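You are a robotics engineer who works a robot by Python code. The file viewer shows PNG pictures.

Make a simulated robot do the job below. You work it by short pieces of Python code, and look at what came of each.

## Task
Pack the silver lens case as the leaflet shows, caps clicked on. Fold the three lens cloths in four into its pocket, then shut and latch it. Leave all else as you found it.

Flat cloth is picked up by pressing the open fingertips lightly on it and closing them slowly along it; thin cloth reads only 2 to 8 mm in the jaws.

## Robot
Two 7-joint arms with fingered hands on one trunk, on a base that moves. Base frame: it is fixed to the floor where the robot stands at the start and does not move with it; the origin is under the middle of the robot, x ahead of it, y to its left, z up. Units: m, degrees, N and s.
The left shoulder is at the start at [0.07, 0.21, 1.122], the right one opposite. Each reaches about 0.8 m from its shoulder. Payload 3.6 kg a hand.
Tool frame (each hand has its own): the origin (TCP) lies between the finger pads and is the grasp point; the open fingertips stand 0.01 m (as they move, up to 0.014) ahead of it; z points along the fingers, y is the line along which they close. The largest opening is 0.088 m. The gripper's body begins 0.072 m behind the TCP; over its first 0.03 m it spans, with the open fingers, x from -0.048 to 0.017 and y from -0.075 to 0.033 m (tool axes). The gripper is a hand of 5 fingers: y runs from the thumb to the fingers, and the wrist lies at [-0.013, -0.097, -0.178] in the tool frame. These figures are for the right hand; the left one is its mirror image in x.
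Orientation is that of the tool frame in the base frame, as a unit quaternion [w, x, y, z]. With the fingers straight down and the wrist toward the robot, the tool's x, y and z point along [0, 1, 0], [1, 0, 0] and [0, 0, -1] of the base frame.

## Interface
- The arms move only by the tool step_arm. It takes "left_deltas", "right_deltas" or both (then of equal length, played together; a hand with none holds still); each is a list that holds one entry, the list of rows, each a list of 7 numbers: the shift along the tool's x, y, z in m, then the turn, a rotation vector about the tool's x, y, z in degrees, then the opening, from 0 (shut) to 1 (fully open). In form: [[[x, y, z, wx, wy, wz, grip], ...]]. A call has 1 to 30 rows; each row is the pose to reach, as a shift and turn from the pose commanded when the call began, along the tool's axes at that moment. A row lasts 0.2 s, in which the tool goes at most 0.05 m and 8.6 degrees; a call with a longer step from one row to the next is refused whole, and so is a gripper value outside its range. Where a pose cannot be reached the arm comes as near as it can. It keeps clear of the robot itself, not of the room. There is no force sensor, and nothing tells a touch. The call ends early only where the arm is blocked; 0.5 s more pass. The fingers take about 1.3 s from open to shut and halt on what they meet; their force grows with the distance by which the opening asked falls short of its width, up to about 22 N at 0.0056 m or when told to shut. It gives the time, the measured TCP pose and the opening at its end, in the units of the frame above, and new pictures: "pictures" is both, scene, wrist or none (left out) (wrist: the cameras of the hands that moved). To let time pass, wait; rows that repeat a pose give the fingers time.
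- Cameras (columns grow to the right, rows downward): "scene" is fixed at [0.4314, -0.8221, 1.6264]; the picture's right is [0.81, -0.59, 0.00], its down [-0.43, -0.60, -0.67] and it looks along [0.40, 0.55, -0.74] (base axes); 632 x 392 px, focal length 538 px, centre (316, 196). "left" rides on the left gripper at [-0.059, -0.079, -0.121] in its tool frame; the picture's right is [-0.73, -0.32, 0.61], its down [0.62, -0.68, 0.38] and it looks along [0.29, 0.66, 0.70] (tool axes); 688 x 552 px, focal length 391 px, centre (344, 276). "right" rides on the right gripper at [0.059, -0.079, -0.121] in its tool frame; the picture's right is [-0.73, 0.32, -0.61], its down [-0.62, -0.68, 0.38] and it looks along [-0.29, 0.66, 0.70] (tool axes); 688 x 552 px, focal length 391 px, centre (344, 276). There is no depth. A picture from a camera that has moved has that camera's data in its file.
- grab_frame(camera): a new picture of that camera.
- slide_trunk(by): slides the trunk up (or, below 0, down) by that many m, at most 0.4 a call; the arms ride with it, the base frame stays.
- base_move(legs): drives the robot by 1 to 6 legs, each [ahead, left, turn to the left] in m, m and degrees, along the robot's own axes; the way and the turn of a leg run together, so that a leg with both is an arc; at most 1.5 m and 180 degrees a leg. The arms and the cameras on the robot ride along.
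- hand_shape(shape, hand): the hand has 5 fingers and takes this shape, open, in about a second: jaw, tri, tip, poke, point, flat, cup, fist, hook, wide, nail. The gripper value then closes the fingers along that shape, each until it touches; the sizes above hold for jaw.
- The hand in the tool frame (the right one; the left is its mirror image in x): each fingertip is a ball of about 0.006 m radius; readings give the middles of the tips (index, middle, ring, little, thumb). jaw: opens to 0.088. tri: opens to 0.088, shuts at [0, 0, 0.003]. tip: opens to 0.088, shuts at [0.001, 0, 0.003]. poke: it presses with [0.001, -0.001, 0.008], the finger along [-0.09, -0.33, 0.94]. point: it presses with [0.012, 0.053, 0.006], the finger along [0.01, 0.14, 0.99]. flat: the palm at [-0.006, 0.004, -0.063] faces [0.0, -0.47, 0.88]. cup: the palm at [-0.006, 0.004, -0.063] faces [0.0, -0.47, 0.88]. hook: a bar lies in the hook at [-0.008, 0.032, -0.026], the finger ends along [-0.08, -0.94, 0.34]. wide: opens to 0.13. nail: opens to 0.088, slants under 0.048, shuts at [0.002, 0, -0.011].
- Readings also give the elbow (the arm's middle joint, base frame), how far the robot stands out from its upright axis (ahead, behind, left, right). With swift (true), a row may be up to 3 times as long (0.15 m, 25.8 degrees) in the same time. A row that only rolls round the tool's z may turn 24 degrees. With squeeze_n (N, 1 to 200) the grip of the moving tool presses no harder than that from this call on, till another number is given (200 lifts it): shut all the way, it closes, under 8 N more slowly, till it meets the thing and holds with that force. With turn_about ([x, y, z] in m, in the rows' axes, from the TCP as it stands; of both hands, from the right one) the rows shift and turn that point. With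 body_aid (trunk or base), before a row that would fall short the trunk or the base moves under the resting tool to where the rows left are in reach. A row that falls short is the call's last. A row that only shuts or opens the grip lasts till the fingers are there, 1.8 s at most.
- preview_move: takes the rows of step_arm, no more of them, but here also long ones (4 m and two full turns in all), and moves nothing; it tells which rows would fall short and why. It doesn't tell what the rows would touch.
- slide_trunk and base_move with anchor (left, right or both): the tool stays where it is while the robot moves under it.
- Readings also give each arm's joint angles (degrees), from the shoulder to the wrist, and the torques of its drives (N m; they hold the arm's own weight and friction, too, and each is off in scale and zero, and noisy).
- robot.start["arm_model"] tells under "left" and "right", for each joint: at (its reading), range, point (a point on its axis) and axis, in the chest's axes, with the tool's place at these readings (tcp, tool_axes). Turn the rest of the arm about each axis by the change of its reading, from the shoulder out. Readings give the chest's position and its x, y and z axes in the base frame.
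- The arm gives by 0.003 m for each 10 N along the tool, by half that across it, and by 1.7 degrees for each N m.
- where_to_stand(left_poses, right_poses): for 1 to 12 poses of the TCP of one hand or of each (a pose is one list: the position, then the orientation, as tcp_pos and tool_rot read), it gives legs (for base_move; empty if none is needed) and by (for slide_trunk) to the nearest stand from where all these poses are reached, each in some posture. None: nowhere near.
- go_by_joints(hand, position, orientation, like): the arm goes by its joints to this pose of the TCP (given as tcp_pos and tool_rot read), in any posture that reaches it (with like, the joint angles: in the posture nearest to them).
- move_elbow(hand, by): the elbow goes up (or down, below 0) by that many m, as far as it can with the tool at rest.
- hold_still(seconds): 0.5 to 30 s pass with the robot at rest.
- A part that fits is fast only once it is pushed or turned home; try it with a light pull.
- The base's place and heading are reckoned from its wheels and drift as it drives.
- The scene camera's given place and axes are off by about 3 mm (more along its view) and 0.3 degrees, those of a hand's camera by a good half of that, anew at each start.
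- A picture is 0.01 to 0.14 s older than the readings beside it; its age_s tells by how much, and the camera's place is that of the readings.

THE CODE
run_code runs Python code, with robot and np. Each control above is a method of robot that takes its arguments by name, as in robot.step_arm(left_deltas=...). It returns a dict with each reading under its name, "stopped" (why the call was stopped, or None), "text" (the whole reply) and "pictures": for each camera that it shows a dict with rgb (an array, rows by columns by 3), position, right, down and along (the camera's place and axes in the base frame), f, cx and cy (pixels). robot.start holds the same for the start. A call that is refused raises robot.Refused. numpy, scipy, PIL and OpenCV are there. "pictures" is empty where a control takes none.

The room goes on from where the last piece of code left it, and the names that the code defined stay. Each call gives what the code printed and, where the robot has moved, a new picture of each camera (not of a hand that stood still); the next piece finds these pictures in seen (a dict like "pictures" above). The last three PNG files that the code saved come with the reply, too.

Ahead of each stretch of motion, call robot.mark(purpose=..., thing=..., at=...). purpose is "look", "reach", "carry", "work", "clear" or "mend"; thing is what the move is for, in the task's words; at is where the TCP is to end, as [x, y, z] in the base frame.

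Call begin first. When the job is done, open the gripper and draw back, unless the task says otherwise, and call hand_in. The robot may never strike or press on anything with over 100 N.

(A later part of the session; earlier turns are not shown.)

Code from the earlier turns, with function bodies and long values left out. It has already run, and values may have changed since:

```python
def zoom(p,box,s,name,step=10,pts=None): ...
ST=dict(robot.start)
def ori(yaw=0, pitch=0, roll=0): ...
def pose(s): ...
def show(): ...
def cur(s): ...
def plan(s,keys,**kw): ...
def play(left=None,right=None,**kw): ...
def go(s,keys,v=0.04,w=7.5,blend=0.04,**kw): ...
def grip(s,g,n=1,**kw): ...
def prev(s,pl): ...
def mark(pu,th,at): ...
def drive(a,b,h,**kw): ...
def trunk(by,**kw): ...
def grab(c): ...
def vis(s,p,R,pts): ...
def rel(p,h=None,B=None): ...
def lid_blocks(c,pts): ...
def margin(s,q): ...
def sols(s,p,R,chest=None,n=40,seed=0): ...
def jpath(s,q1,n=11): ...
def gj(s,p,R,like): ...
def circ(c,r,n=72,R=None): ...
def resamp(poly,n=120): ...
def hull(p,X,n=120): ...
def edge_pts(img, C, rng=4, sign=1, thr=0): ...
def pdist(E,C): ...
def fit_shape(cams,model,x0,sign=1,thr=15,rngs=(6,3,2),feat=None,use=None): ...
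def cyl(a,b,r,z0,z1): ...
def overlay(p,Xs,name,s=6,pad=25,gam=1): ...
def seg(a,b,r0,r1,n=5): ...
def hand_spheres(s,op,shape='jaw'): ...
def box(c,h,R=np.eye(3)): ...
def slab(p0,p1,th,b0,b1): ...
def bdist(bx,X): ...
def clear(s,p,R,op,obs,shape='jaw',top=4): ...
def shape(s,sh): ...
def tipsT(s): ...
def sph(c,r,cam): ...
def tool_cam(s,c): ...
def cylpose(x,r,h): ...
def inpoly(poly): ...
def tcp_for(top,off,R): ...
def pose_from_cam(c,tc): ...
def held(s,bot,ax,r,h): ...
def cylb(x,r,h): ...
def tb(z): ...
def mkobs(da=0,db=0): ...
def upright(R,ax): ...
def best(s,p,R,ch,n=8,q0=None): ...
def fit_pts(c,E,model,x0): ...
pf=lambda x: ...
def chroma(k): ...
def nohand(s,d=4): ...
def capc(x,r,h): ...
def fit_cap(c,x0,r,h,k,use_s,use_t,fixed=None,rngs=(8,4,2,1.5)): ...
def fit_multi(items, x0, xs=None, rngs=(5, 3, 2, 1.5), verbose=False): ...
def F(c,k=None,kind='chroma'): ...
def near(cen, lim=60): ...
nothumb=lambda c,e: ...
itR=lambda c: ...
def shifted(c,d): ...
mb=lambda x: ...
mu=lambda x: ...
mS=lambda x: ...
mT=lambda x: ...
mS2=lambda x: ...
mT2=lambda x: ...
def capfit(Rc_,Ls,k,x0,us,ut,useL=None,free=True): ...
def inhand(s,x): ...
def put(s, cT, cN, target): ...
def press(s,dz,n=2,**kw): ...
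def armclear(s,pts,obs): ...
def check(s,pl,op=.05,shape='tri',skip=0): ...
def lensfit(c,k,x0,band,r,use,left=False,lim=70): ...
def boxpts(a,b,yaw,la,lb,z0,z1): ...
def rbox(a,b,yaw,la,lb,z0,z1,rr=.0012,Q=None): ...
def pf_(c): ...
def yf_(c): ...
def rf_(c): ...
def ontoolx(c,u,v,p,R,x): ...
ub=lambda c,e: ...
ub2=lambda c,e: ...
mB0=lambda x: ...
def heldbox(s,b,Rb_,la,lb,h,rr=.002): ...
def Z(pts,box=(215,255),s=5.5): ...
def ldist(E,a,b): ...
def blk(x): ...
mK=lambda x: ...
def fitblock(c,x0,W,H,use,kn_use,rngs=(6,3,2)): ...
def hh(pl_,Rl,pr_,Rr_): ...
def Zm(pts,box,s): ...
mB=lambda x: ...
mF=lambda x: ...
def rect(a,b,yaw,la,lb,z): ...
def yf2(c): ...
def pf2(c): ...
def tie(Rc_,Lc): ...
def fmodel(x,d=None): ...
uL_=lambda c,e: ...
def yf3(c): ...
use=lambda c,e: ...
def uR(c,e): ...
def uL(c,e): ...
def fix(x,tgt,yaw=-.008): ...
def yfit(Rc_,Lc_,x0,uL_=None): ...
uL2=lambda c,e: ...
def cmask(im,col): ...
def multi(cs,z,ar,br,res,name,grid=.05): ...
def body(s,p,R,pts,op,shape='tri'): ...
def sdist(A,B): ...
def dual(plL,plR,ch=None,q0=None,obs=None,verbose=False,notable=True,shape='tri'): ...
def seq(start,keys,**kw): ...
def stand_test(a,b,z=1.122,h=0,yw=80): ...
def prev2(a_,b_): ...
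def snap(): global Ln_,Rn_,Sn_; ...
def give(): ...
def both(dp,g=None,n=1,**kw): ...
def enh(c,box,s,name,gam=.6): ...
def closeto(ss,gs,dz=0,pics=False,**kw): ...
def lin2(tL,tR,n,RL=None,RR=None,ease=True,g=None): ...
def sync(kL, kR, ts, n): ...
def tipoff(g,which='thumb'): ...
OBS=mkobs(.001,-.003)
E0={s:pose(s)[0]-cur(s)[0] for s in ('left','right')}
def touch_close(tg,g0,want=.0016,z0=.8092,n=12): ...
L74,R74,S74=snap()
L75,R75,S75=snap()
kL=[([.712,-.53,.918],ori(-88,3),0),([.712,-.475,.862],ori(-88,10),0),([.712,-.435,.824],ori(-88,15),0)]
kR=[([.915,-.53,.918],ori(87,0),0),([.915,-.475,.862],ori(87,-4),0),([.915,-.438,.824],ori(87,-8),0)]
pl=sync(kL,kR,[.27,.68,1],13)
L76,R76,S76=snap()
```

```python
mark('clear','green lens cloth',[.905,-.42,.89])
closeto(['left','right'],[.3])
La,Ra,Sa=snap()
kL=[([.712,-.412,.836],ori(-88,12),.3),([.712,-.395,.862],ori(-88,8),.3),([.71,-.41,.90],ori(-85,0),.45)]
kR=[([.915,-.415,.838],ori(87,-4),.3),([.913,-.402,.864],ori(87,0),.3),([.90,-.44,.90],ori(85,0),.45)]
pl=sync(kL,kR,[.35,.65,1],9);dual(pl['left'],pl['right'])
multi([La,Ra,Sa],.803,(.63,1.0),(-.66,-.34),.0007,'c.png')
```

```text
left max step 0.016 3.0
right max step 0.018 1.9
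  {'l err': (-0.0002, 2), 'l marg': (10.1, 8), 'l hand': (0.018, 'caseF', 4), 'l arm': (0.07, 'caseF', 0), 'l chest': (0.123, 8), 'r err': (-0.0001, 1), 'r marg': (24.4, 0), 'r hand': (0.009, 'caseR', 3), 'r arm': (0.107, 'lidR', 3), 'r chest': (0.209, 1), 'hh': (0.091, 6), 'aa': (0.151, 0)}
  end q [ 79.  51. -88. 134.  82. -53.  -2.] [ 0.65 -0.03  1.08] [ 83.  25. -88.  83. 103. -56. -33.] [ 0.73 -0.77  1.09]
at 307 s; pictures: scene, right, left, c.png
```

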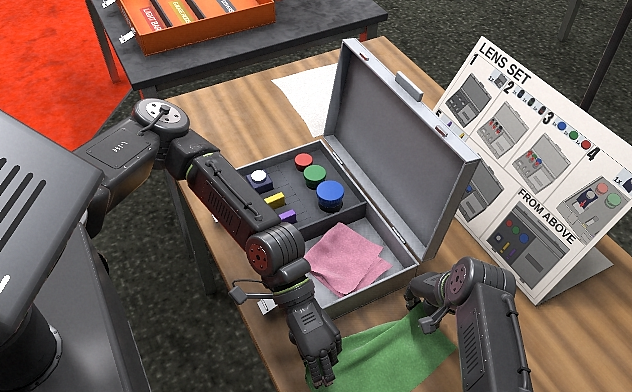

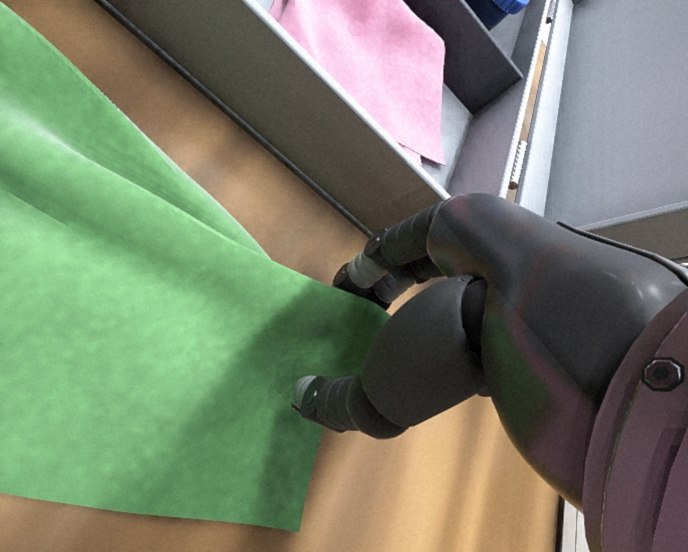

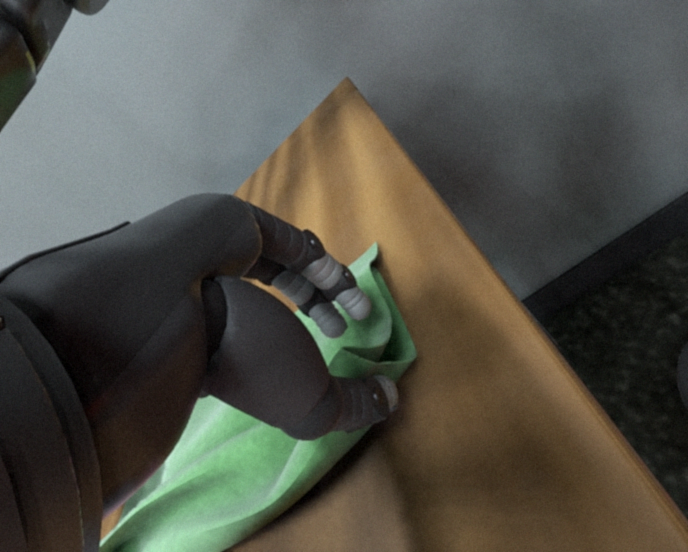

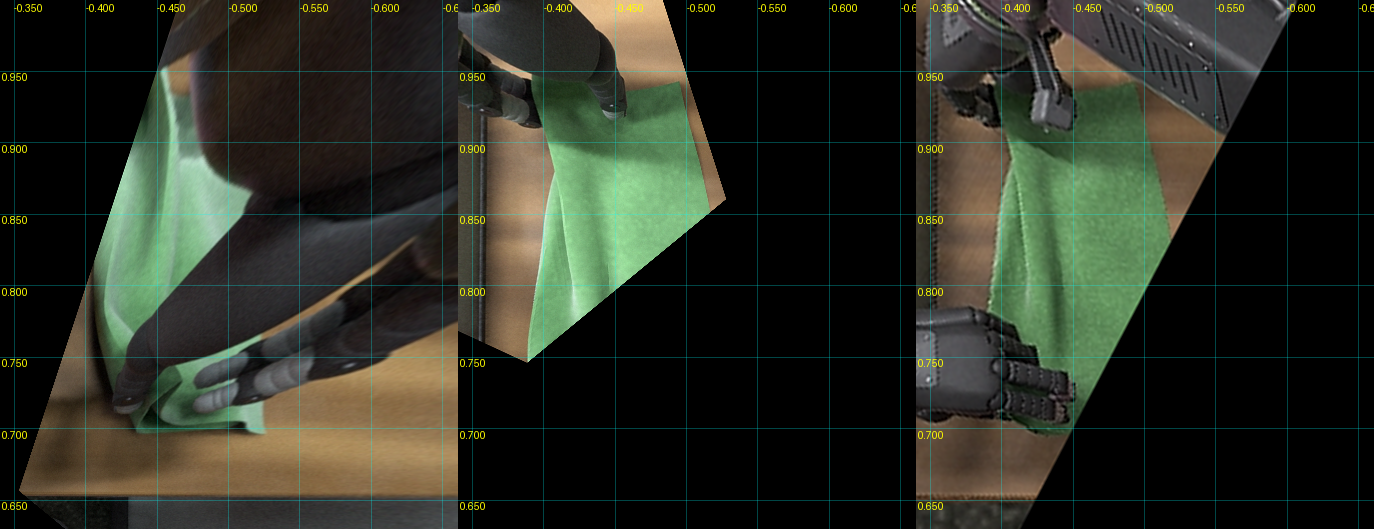

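```python
kR=[([.915,-.424,.842],ori(87,-4),.3),([.913,-.41,.868],ori(87,0),.3),([.90,-.46,.905],ori(82,0),.45)]
kL=[([.712,-.41,.832],ori(-88,12),.3),([.712,-.392,.858],ori(-88,8),.3),([.72,-.41,.90],ori(-75,0),.45)]
pl=sync(kL,kR,[.35,.65,1],9);dual(pl['left'],pl['right'])
play(**pl)
L77,R77,S77=snap()
multi([L77,R77,S77],.803,(.63,1.0),(-.66,-.34),.0007,'c.png')
```

```text
left max step 0.017 5.3
right max step 0.022 1.9
  {'l err': (-0.0002, 2), 'l marg': (8.7, 8), 'l hand': (0.016, 'caseF', 3), 'l arm': (0.069, 'caseF', 0), 'l chest': (0.121, 8), 'r err': (-0.0001, 1), 'r marg': (24.3, 0), 'r hand': (0.019, 'caseR', 3), 'r arm': (0.115, 'lidR', 3), 'r chest': (0.211, 0), 'hh': (0.095, 0), 'aa': (0.153, 0)}
  end q [ 79.  51. -88. 135.  73. -54.  11.] [ 0.65 -0.03  1.08] [ 84.  29. -88.  86. 103. -55. -30.] [ 0.72 -0.79  1.09]
at 309 s; pictures: scene, right, left, c.png
```

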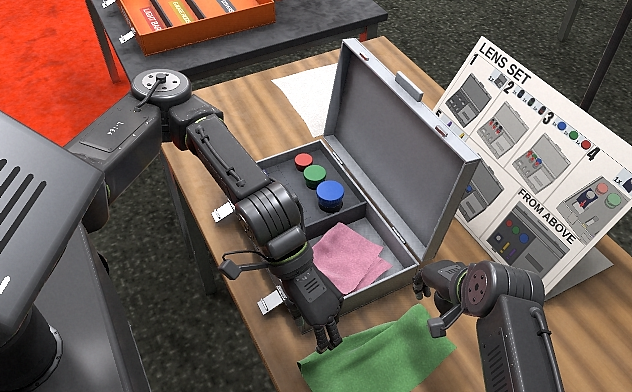

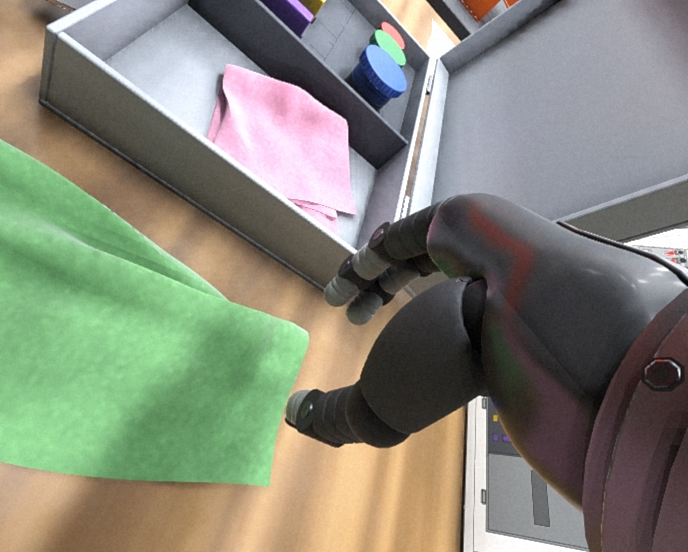

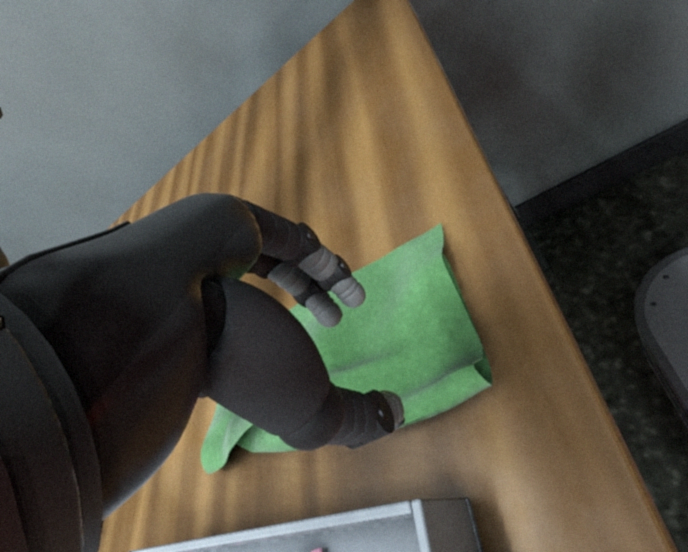

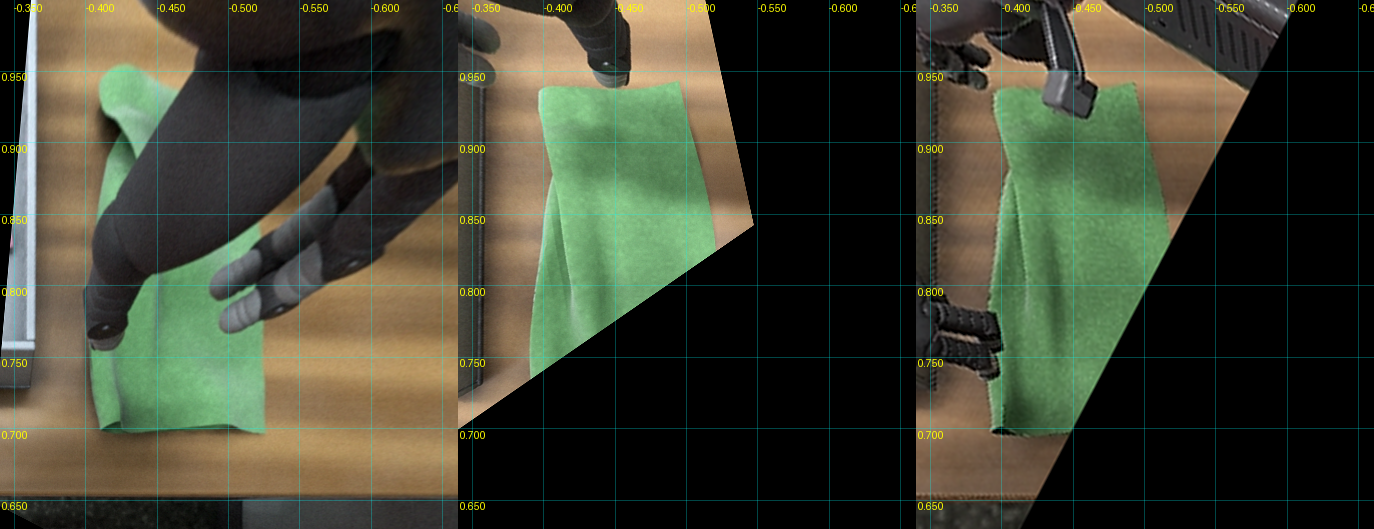

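```python
enh(L77,(180,200,520,490),3.2,'a.png',gam=1.1);zoom(S77,(280,280,480,392),5.5,'b.png',0)
```

```text
at 309 s; pictures: a.png, b.png
```

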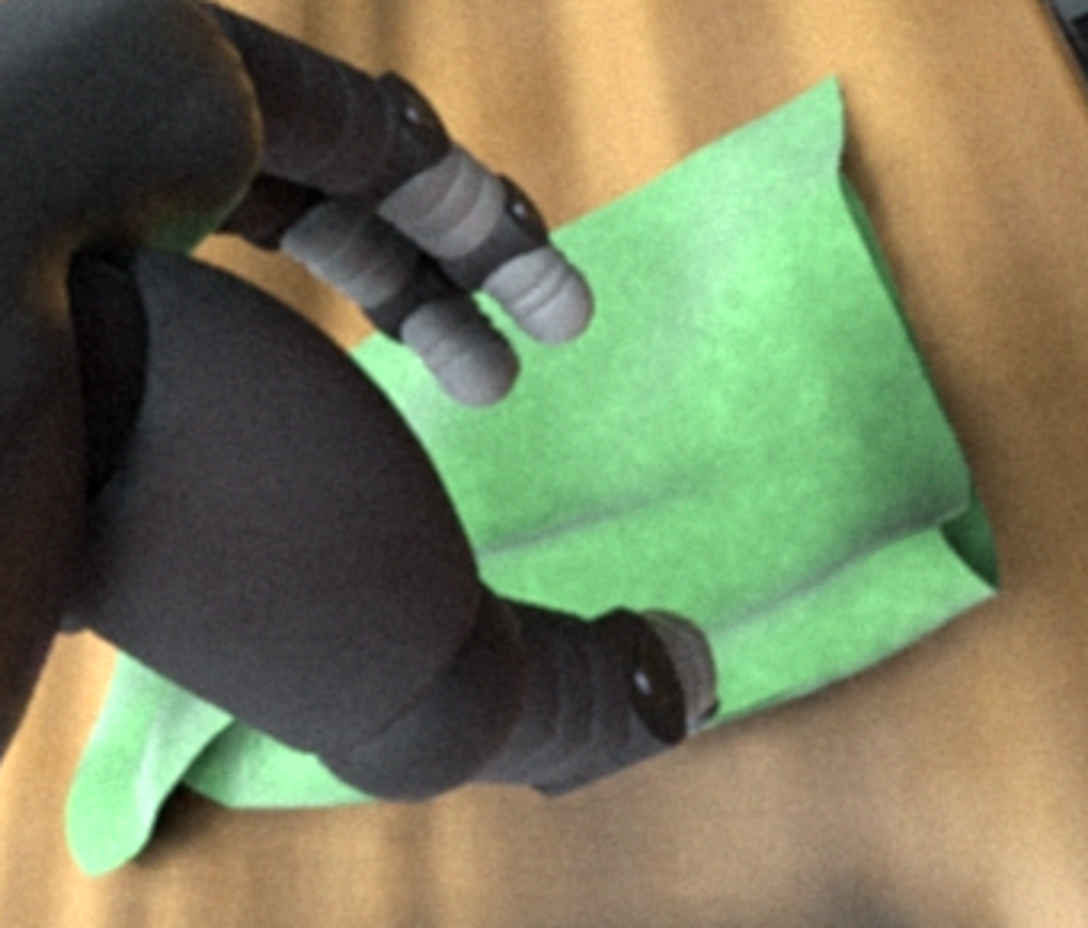

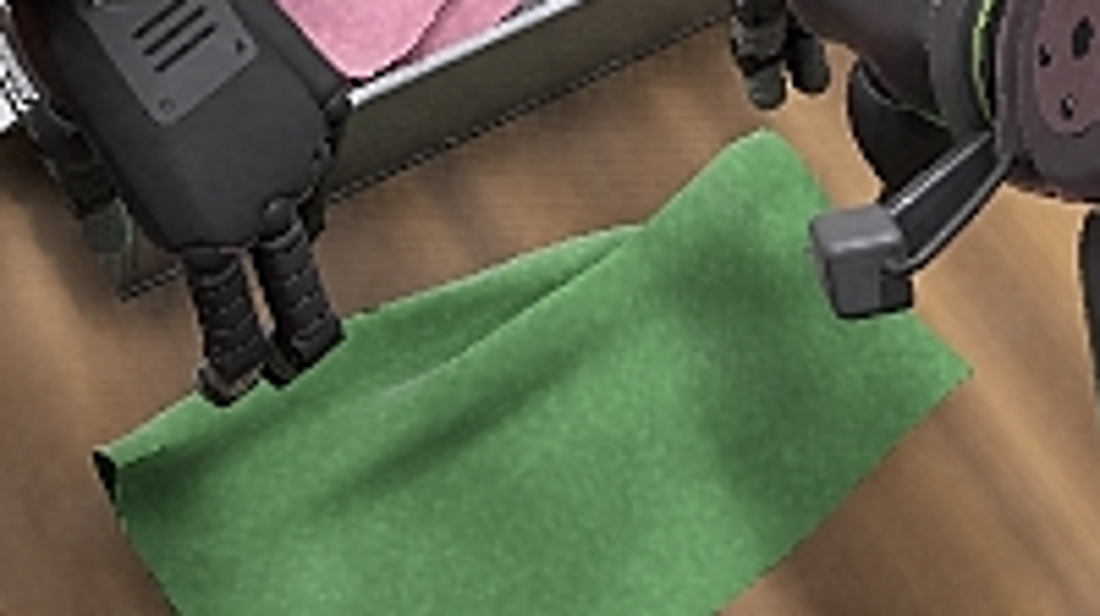

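```python
P2=np.array([.820,-.458])
b_=plan('right',[([.86,-.47,.90],ori(40),.7),([P2[0],P2[1],.87],ori(3),.8),([P2[0],P2[1],.83],ori(3),.8)],v=.04,blend=.02)
a_=plan('left',[([.735,-.25,.93],ori(-75),.5),([.76,-.06,.93],ori(-80,10),.5)],v=.04)
print(len(a_),len(b_));q=dual(a_,b_);t=prev2(a_,b_)
c_=seq(b_[-1],[([P2[0],P2[1],.81],None,0),([P2[0],P2[1],.94],ori(10,6),0),([.805,-.45,.945],ori(85,0),0),([.803,-.345,.892],ori(88,-6),0),([.803,-.285,.86],ori(88,-8),0),([.803,-.235,.845],ori(88,-8),.25)])
q=dual(c_*0+a_[-1:],c_,q0=q,verbose=False)
print(vis('left',*a_[-1][:2],np.array([[a,b,.82] for a in (.75,.85,.94) for b in (-.2,-.27,-.34,-.46)])).reshape(3,4))
```

```text
11 13
  {'l err': (-0.0, 0), 'l marg': (5.9, 10), 'l hand': (0.043, 'caseF', 0), 'l arm': (0.178, 'caseF', 0), 'l chest': (0.123, 0), 'r err': (-0.0, 0), 'r marg': (1.1, 10), 'r hand': (0.075, 'lidR', 0), 'r arm': (0.144, 'caseF', 12), 'r chest': (0.175, 11), 'hh': (0.11, 0), 'aa': (0.162, 0)}
  end q [ 79.  91. -85.  96. 137. -75. -84.] [0.46 0.06 1.12] [  87.   22. -109.  117.   40.  -79.  104.] [ 0.73 -0.75  1.1 ]
every row is in reach
left fingertips at the last pose, as now bent (base frame): [[0.738, -0.194, 0.931], [0.752, -0.194, 0.931], [0.765, -0.153, 0.974], [0.774, -0.151, 0.98], [0.743, -0.143, 0.922]]
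right fingertips at the last pose, as now bent (base frame): [[0.773, -0.565, 0.827], [0.772, -0.579, 0.827], [0.738, -0.591, 0.877], [0.736, -0.6, 0.882], [0.72, -0.568, 0.827]]
  {'l err': (-0.0, 0), 'l marg': (5.9, 0), 'l hand': (0.065, 'caseF', 0), 'l arm': (0.191, 'caseL', 0), 'l chest': (0.315, 0), 'r err': (-0.0001, 0), 'r marg': (1.0, 2), 'r hand': (0.006, 'div', 21), 'r arm': (0.131, 'lidR', 19), 'r chest': (0.161, 3), 'hh': (0.09, 21), 'aa': (0.161, 21)}
  end q [ 79.  91. -85.  96. 137. -75. -84.] [0.46 0.06 1.12] [  90.  -12. -107.   68.  102.  -45.  -12.] [ 0.73 -0.58  1.11]
[[ True  True  True  True]
 [ True  True  True  True]
 [False False False  True]]
at 309 s; pictures: scene
```

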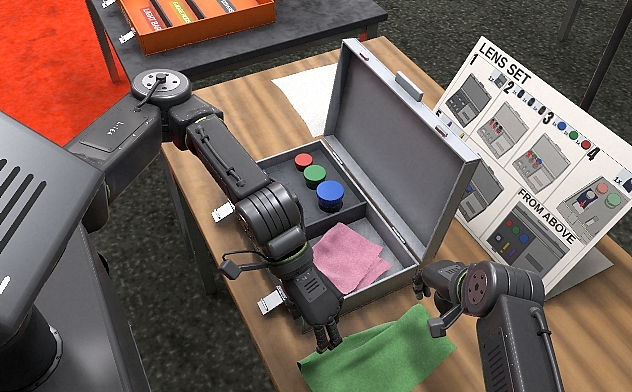

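```python
b_=plan('right',[([.86,-.47,.90],ori(42),.7),([P2[0],P2[1],.868],ori(5,.3),.8),([P2[0],P2[1],.838],ori(5,.3),.8)],v=.04,blend=.02)
mark('reach','green lens cloth',[P2[0],P2[1],.811])
play(left=a_,right=b_);show()
E0={s:pose(s)[0]-cur(s)[0] for s in ('left','right')}
L78,R78,S78=snap()
multi([L78,R78,S78],.803,(.63,1.0),(-.66,-.34),.0007,'c.png')
```

```text
left [ 0.7599 -0.0592  0.9293] ypr [-79.9  10.1  -0. ] open 0.0432 tri q [75.0, 91.7, -81.3, 96.0, 136.9, -75.1, -84.7] elb [0.457 0.059 1.121]
right [ 0.82   -0.4562  0.8379] ypr [5.2 0.3 0.2] open 0.0702 tri q [92.6, 20.5, -113.4, 117.9, 42.4, -75.2, 105.7] elb [ 0.732 -0.752  1.124]
base [ 0.3665 -0.4613  0.05  ] chest z 1.1221 t 312.5 stopped None
at 313 s; pictures: scene, right, left, c.png
```

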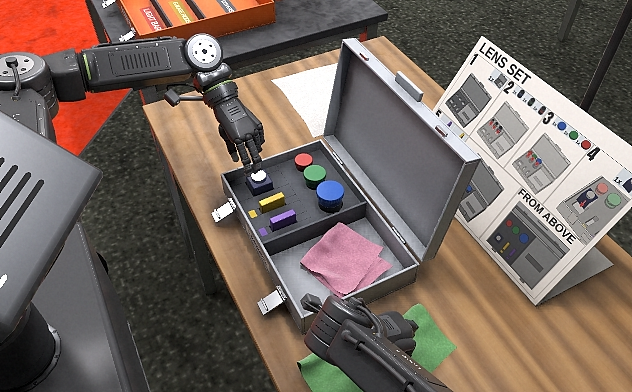

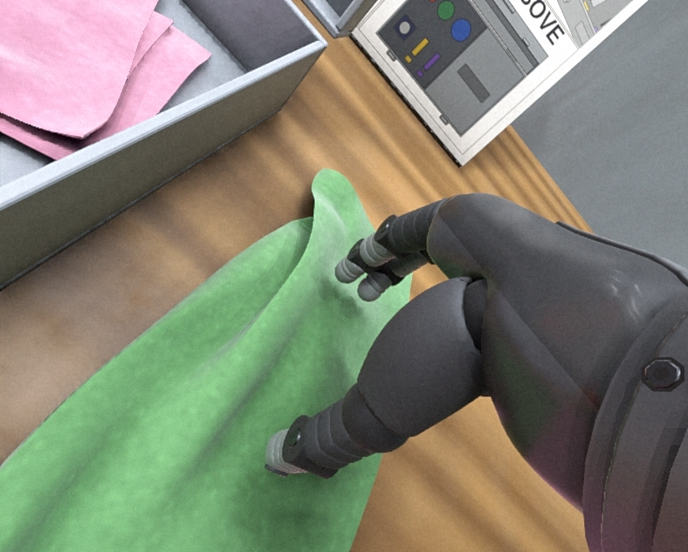

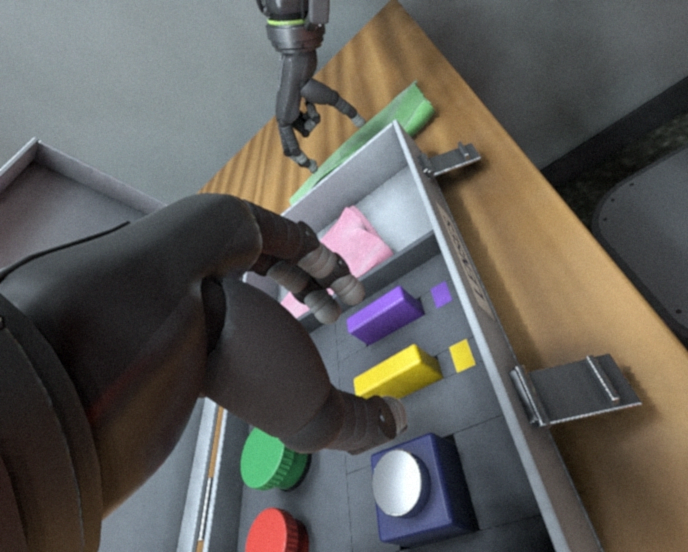

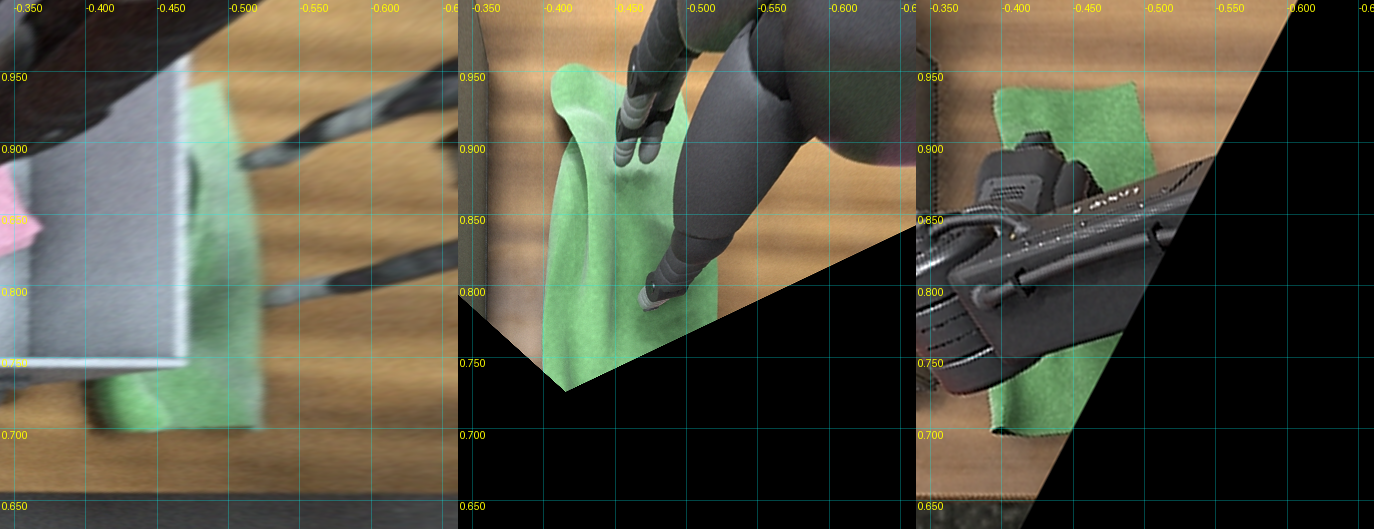

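```python
t=np.array([.8195,-.459,.82])-E0['right']
go('right',[(t,None,.8)],v=.012)
mark('work','green lens cloth',[.8195,-.459,.81])
touch_close({'right':[.8195,-.459]},.8,want=.0016,z0=.8096)
L79,R79,S79=snap()
multi([L79,R79,S79],.803,(.63,1.0),(-.66,-.34),.0007,'c.png')
```

```text
left [ 0.7599 -0.0592  0.9294] give [0.     0.     0.0001] open 0.0432 tips z [0.9307 0.9312 0.9212]
right [ 0.8195 -0.4596  0.8109] give [ 0.     -0.0006  0.0013] open 0.0702 tips z [0.8087 0.8093 0.8078]
left [ 0.76   -0.0595  0.9294] give [ 0.0001 -0.0003  0.0001] open 0.0432 tips z [0.9307 0.9311 0.9213]
right [ 0.8197 -0.4599  0.8114] give [ 0.0002 -0.0009  0.0015] open 0.0096 tips z [0.8089 0.8094 0.8122]
right [0.0063, 0.0128, 0.0026] [-0.007, 0.0105, 0.002] [0.0033, -0.0003, -0.0008]
at 320 s; pictures: scene, right, c.png
```

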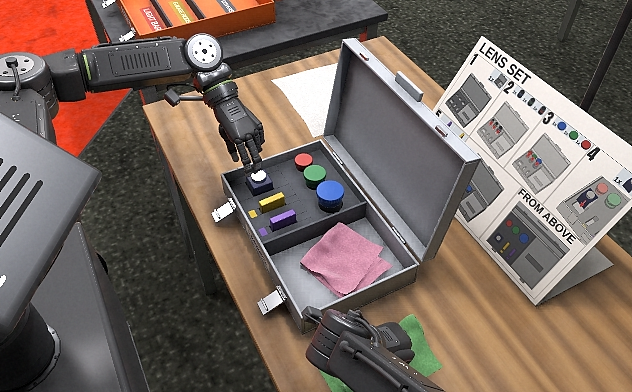

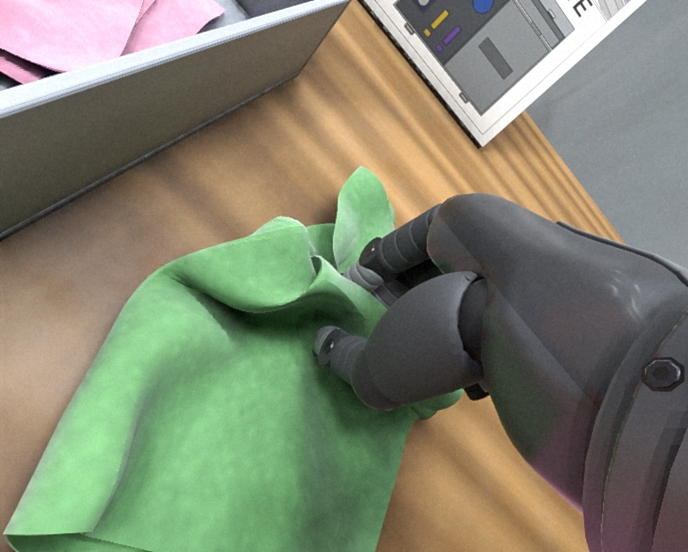

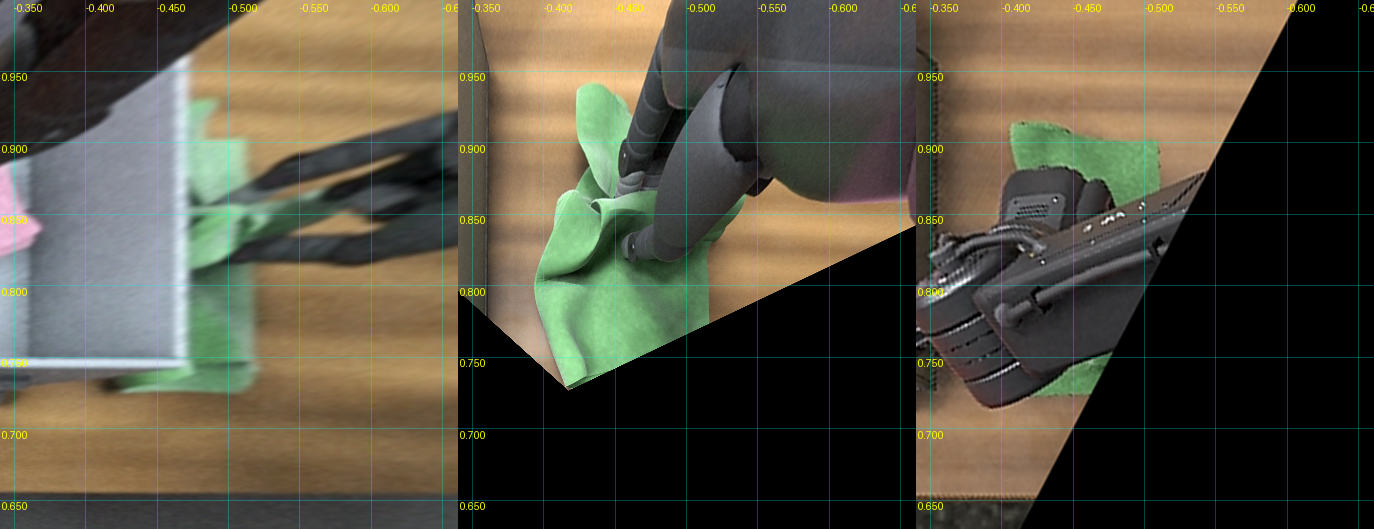

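```python
pc,Rc=cur('right')
mark('work','green lens cloth',[.805,-.45,.945])
pl=plan('right',[(pc+[0,0,.06],ori(8,3),0),([.82,-.46,.935],ori(18,6),0),([.805,-.455,.945],ori(86,0),0)],v=.02,w=6.5,blend=.02)
print(len(pl));dual(a_[-1:],pl);play(right=pl);give()
L80,R80,S80=snap()
enh(L80,(220,0,460,220),4.5,'a.png',gam=.8);zoom(S80,(280,240,480,392),5,'b.png',0)
```

```text
19
  {'l err': (-0.0, 0), 'l marg': (6.0, 0), 'l hand': (0.065, 'caseF', 0), 'l arm': (0.19, 'caseL', 0), 'l chest': (0.314, 0), 'r err': (-0.0001, 0), 'r marg': (8.5, 2), 'r hand': (0.082, 'caseF', 0), 'r arm': (0.139, 'caseF', 0), 'r chest': (0.165, 6), 'hh': (0.272, 0), 'aa': (0.252, 6)}
  end q [ 75.  91. -81.  96. 137. -75. -84.] [0.46 0.06 1.12] [ 108.   33. -111.  110.  114.  -39.  -22.] [ 0.7  -0.81  1.2 ]
left [ 0.7601 -0.0592  0.9293] give [ 0.0002 -0.0001  0.    ] open 0.0432 tips z [0.9306 0.9311 0.9211]
right [ 0.8049 -0.4539  0.9452] give [-0.0002 -0.0008  0.0003] open 0.0064 tips z [0.9413 0.9425 0.9464]
at 324 s; pictures: scene, right, a.png, b.png
```

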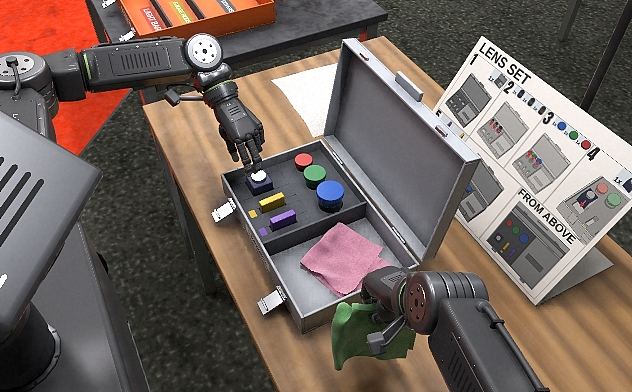

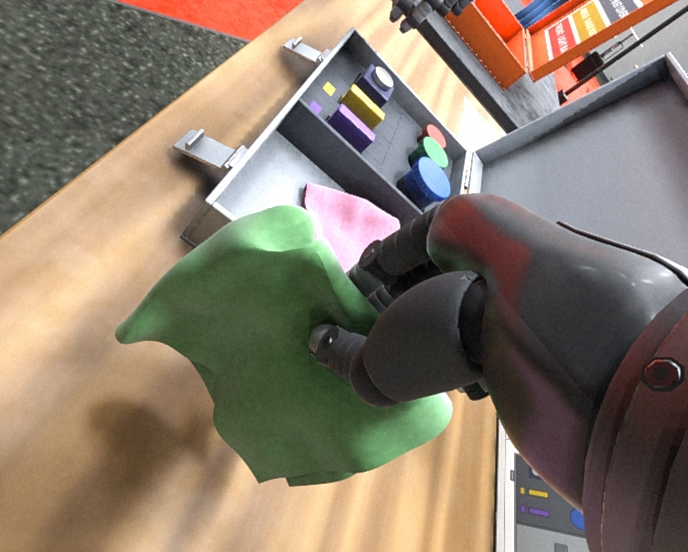

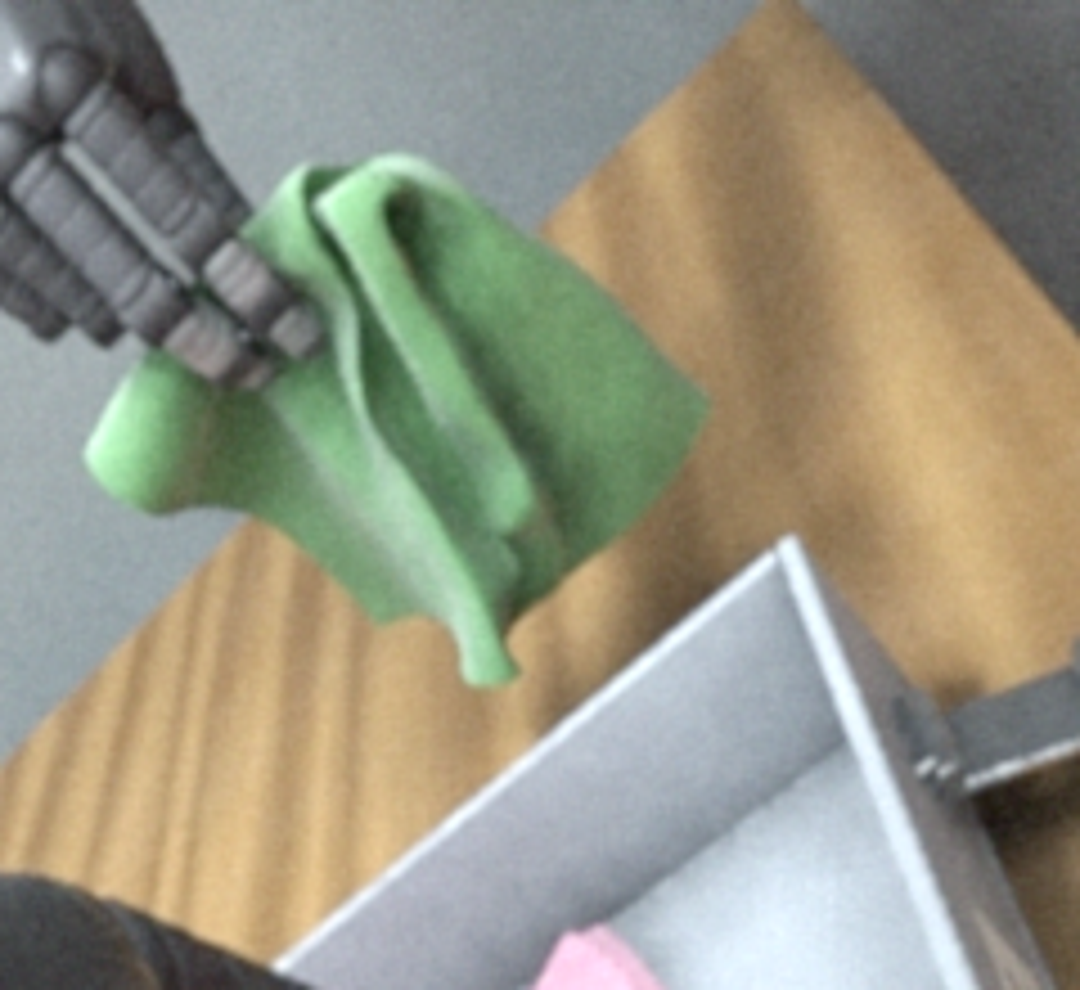

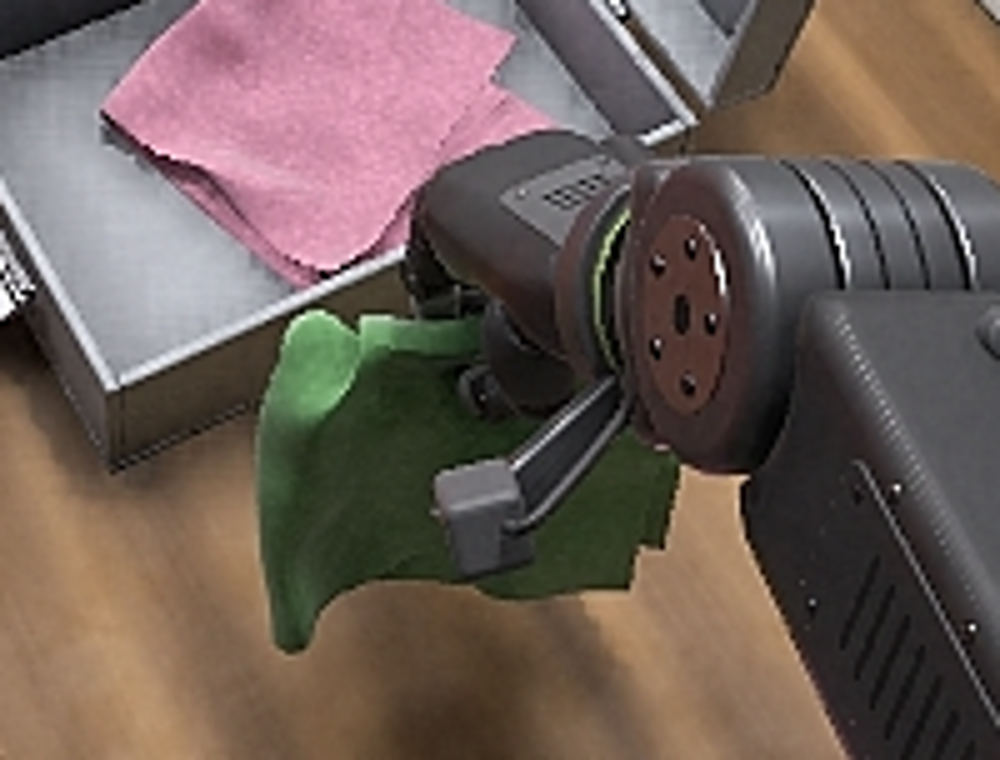

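```python
def tri3(obs):
    A=np.zeros((3,3));b=np.zeros(3);rs=[]
    for c,(u,v) in obs:
        d_=c['along']+c['right']*(u-c['cx'])/c['f']+c['down']*(v-c['cy'])/c['f'];d_/=np.linalg.norm(d_);M=np.eye(3)-np.outer(d_,d_);A+=M;b+=M@c['position'];rs.append((M,c['position']))
    X=np.linalg.solve(A,b);return X.round(4),[round(float(np.linalg.norm(M@(X-p))),4) for M,p in rs]
print('near low',tri3([(R80,(118,335)),(S80,(338,370)),(L80,(376.7,89))]))
print('near top',tri3([(R80,(297,208)),(S80,(343,303)),(L80,(308,36))]))
print('far low',tri3([(R80,(259,483)),(S80,(406,357.5))]))
print('far top',tri3([(R80,(451,400)),(L80,(240,100))]))
```

```text
(*obs)
near low (array([ 0.738 , -0.4565,  0.8536]), [0.001, 0.0009, 0.0002])
near top (array([ 0.7608, -0.4145,  0.9573]), [0.0025, 0.0061, 0.0079])
far low (array([ 0.8357, -0.4895,  0.8614]), [0.0006, 0.0006])
far top (array([ 0.8625, -0.4472,  0.9557]), [0.0001, 0.0001])
at 324 s; pictures: none, as the robot has not moved
```

```python
pl=plan('right',[([.82,-.40,.918],ori(88,-3),0),([.823,-.345,.89],ori(88,-6),0),([.823,-.295,.865],ori(88,-9),0),([.823,-.25,.85],ori(88,-10),0)],v=.02,blend=.03)
dual(a_[-1:],pl)
mark('carry','green lens cloth',[.823,-.245,.843])
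play(right=pl)
L81,R81,S81=snap()
enh(L81,(250,100,490,320),4.5,'a.png',gam=.8);zoom(S81,(260,190,480,370),4.5,'b.png',0)
```

```text
{'l err': (-0.0, 0), 'l marg': (6.1, 0), 'l hand': (0.065, 'caseF', 0), 'l arm': (0.191, 'caseL', 0), 'l chest': (0.314, 0), 'r err': (-0.0002, 0), 'r marg': (10.5, 12), 'r hand': (0.026, 'caseR', 6), 'r arm': (0.112, 'lidR', 9), 'r chest': (0.176, 12), 'hh': (0.106, 12), 'aa': (0.175, 12)}
  end q [ 75.  91. -81.  96. 137. -75. -84.] [0.46 0.06 1.12] [  94.  -13. -113.   65.  113.  -45.  -19.] [ 0.73 -0.57  1.13]
at 328 s; pictures: scene, right, a.png, b.png
```

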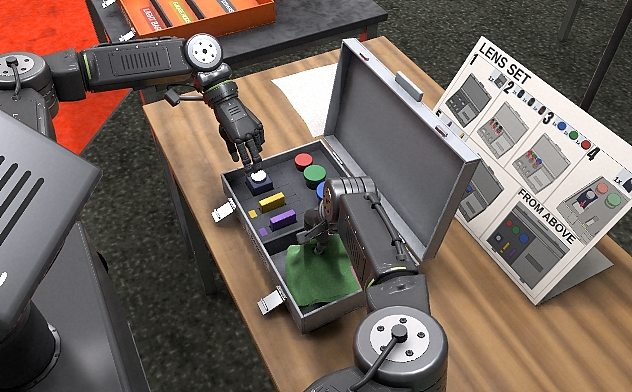

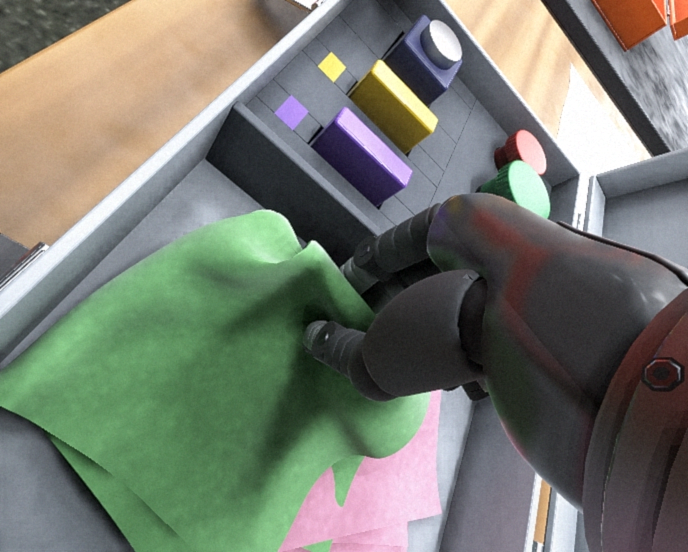

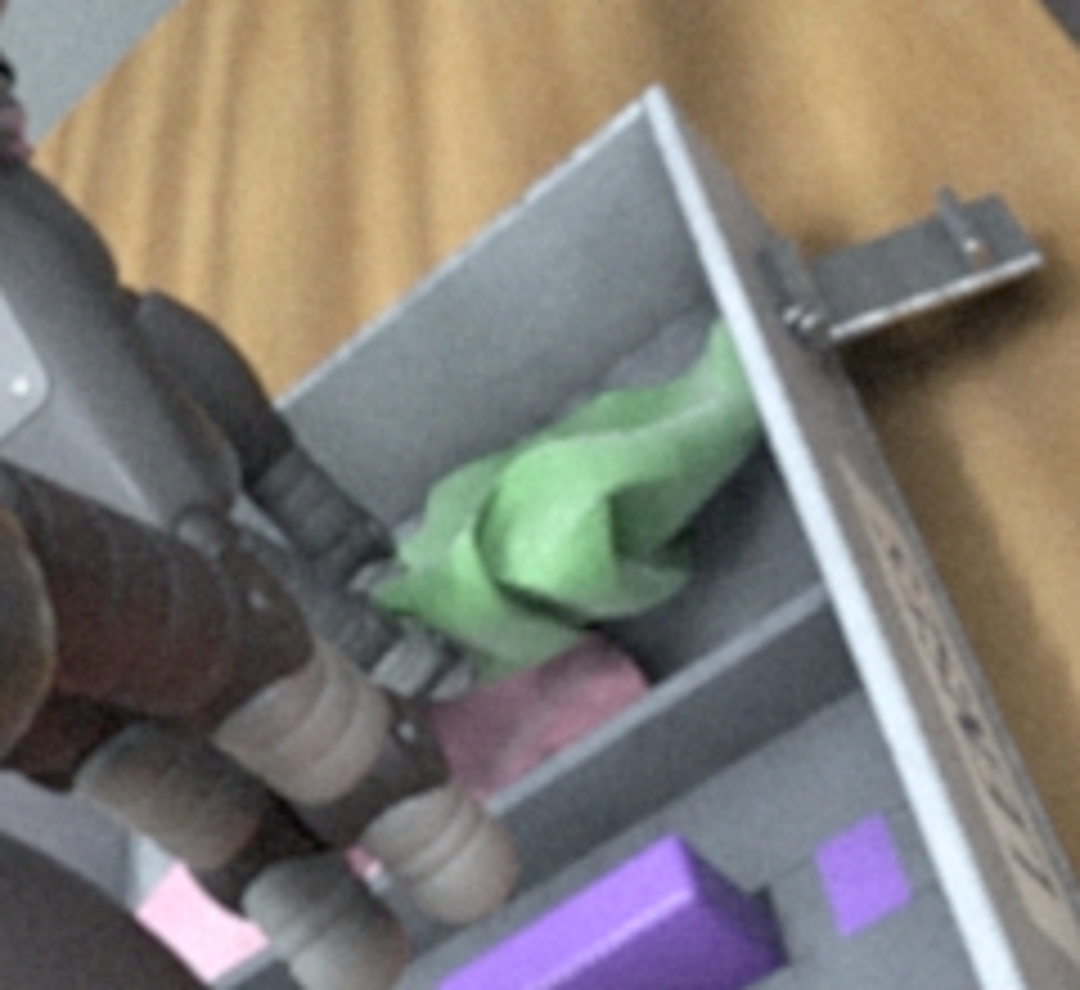

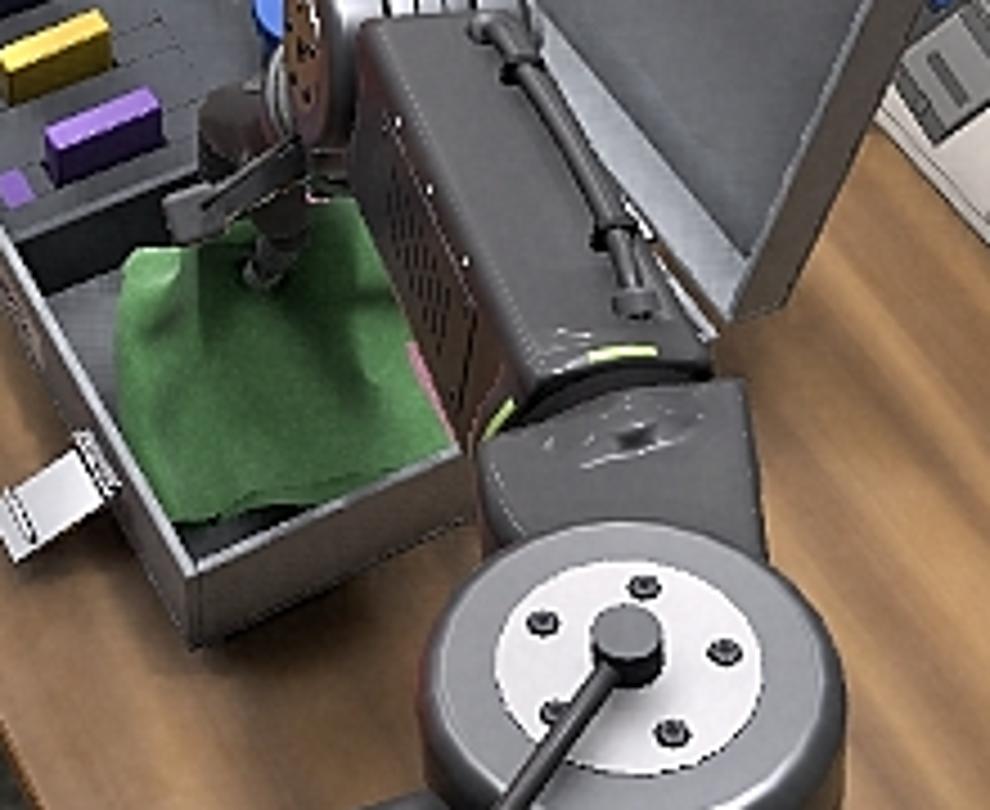

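```python
print(clear('right',[.825,-.243,.84],ori(88,-8),.024,OBS,'tri',2))
go('right',[([.825,-.243,.84],ori(88,-8),0)],v=.008)
mark('clear','green lens cloth',[.80,-.33,.94])
grip('right',.27)
pl=plan('right',[([.825,-.235,.86],None,.27),([.822,-.228,.89],ori(86,-3),.3),([.80,-.33,.94],ori(80,0),.5)],v=.025,blend=.015);dual(a_[-1:],pl)
play(right=pl)
L82,R82,S82=snap()
enh(L82,(250,100,490,320),4.5,'a.png',gam=.8);multi([R82,S82],.82,(.70,1.0),(-.40,-.12),.0005,'c.png')
```

```text
[(0.0093, 'fingers', 'div'), (0.024, 'fingers', 'foam')]
  {'l err': (-0.0, 0), 'l marg': (6.3, 0), 'l hand': (0.065, 'caseF', 0), 'l arm': (0.191, 'caseL', 0), 'l chest': (0.314, 0), 'r err': (-0.0001, 0), 'r marg': (12.3, 0), 'r hand': (0.012, 'div', 0), 'r arm': (0.114, 'lidR', 0), 'r chest': (0.176, 0), 'hh': (0.09, 1), 'aa': (0.171, 0)}
  end q [ 75.  91. -81.  96. 136. -75. -84.] [0.46 0.06 1.12] [ 94.  15. -96. 100.  89. -48.   6.] [ 0.74 -0.71  1.14]
at 332 s; pictures: scene, right, a.png, c.png
```

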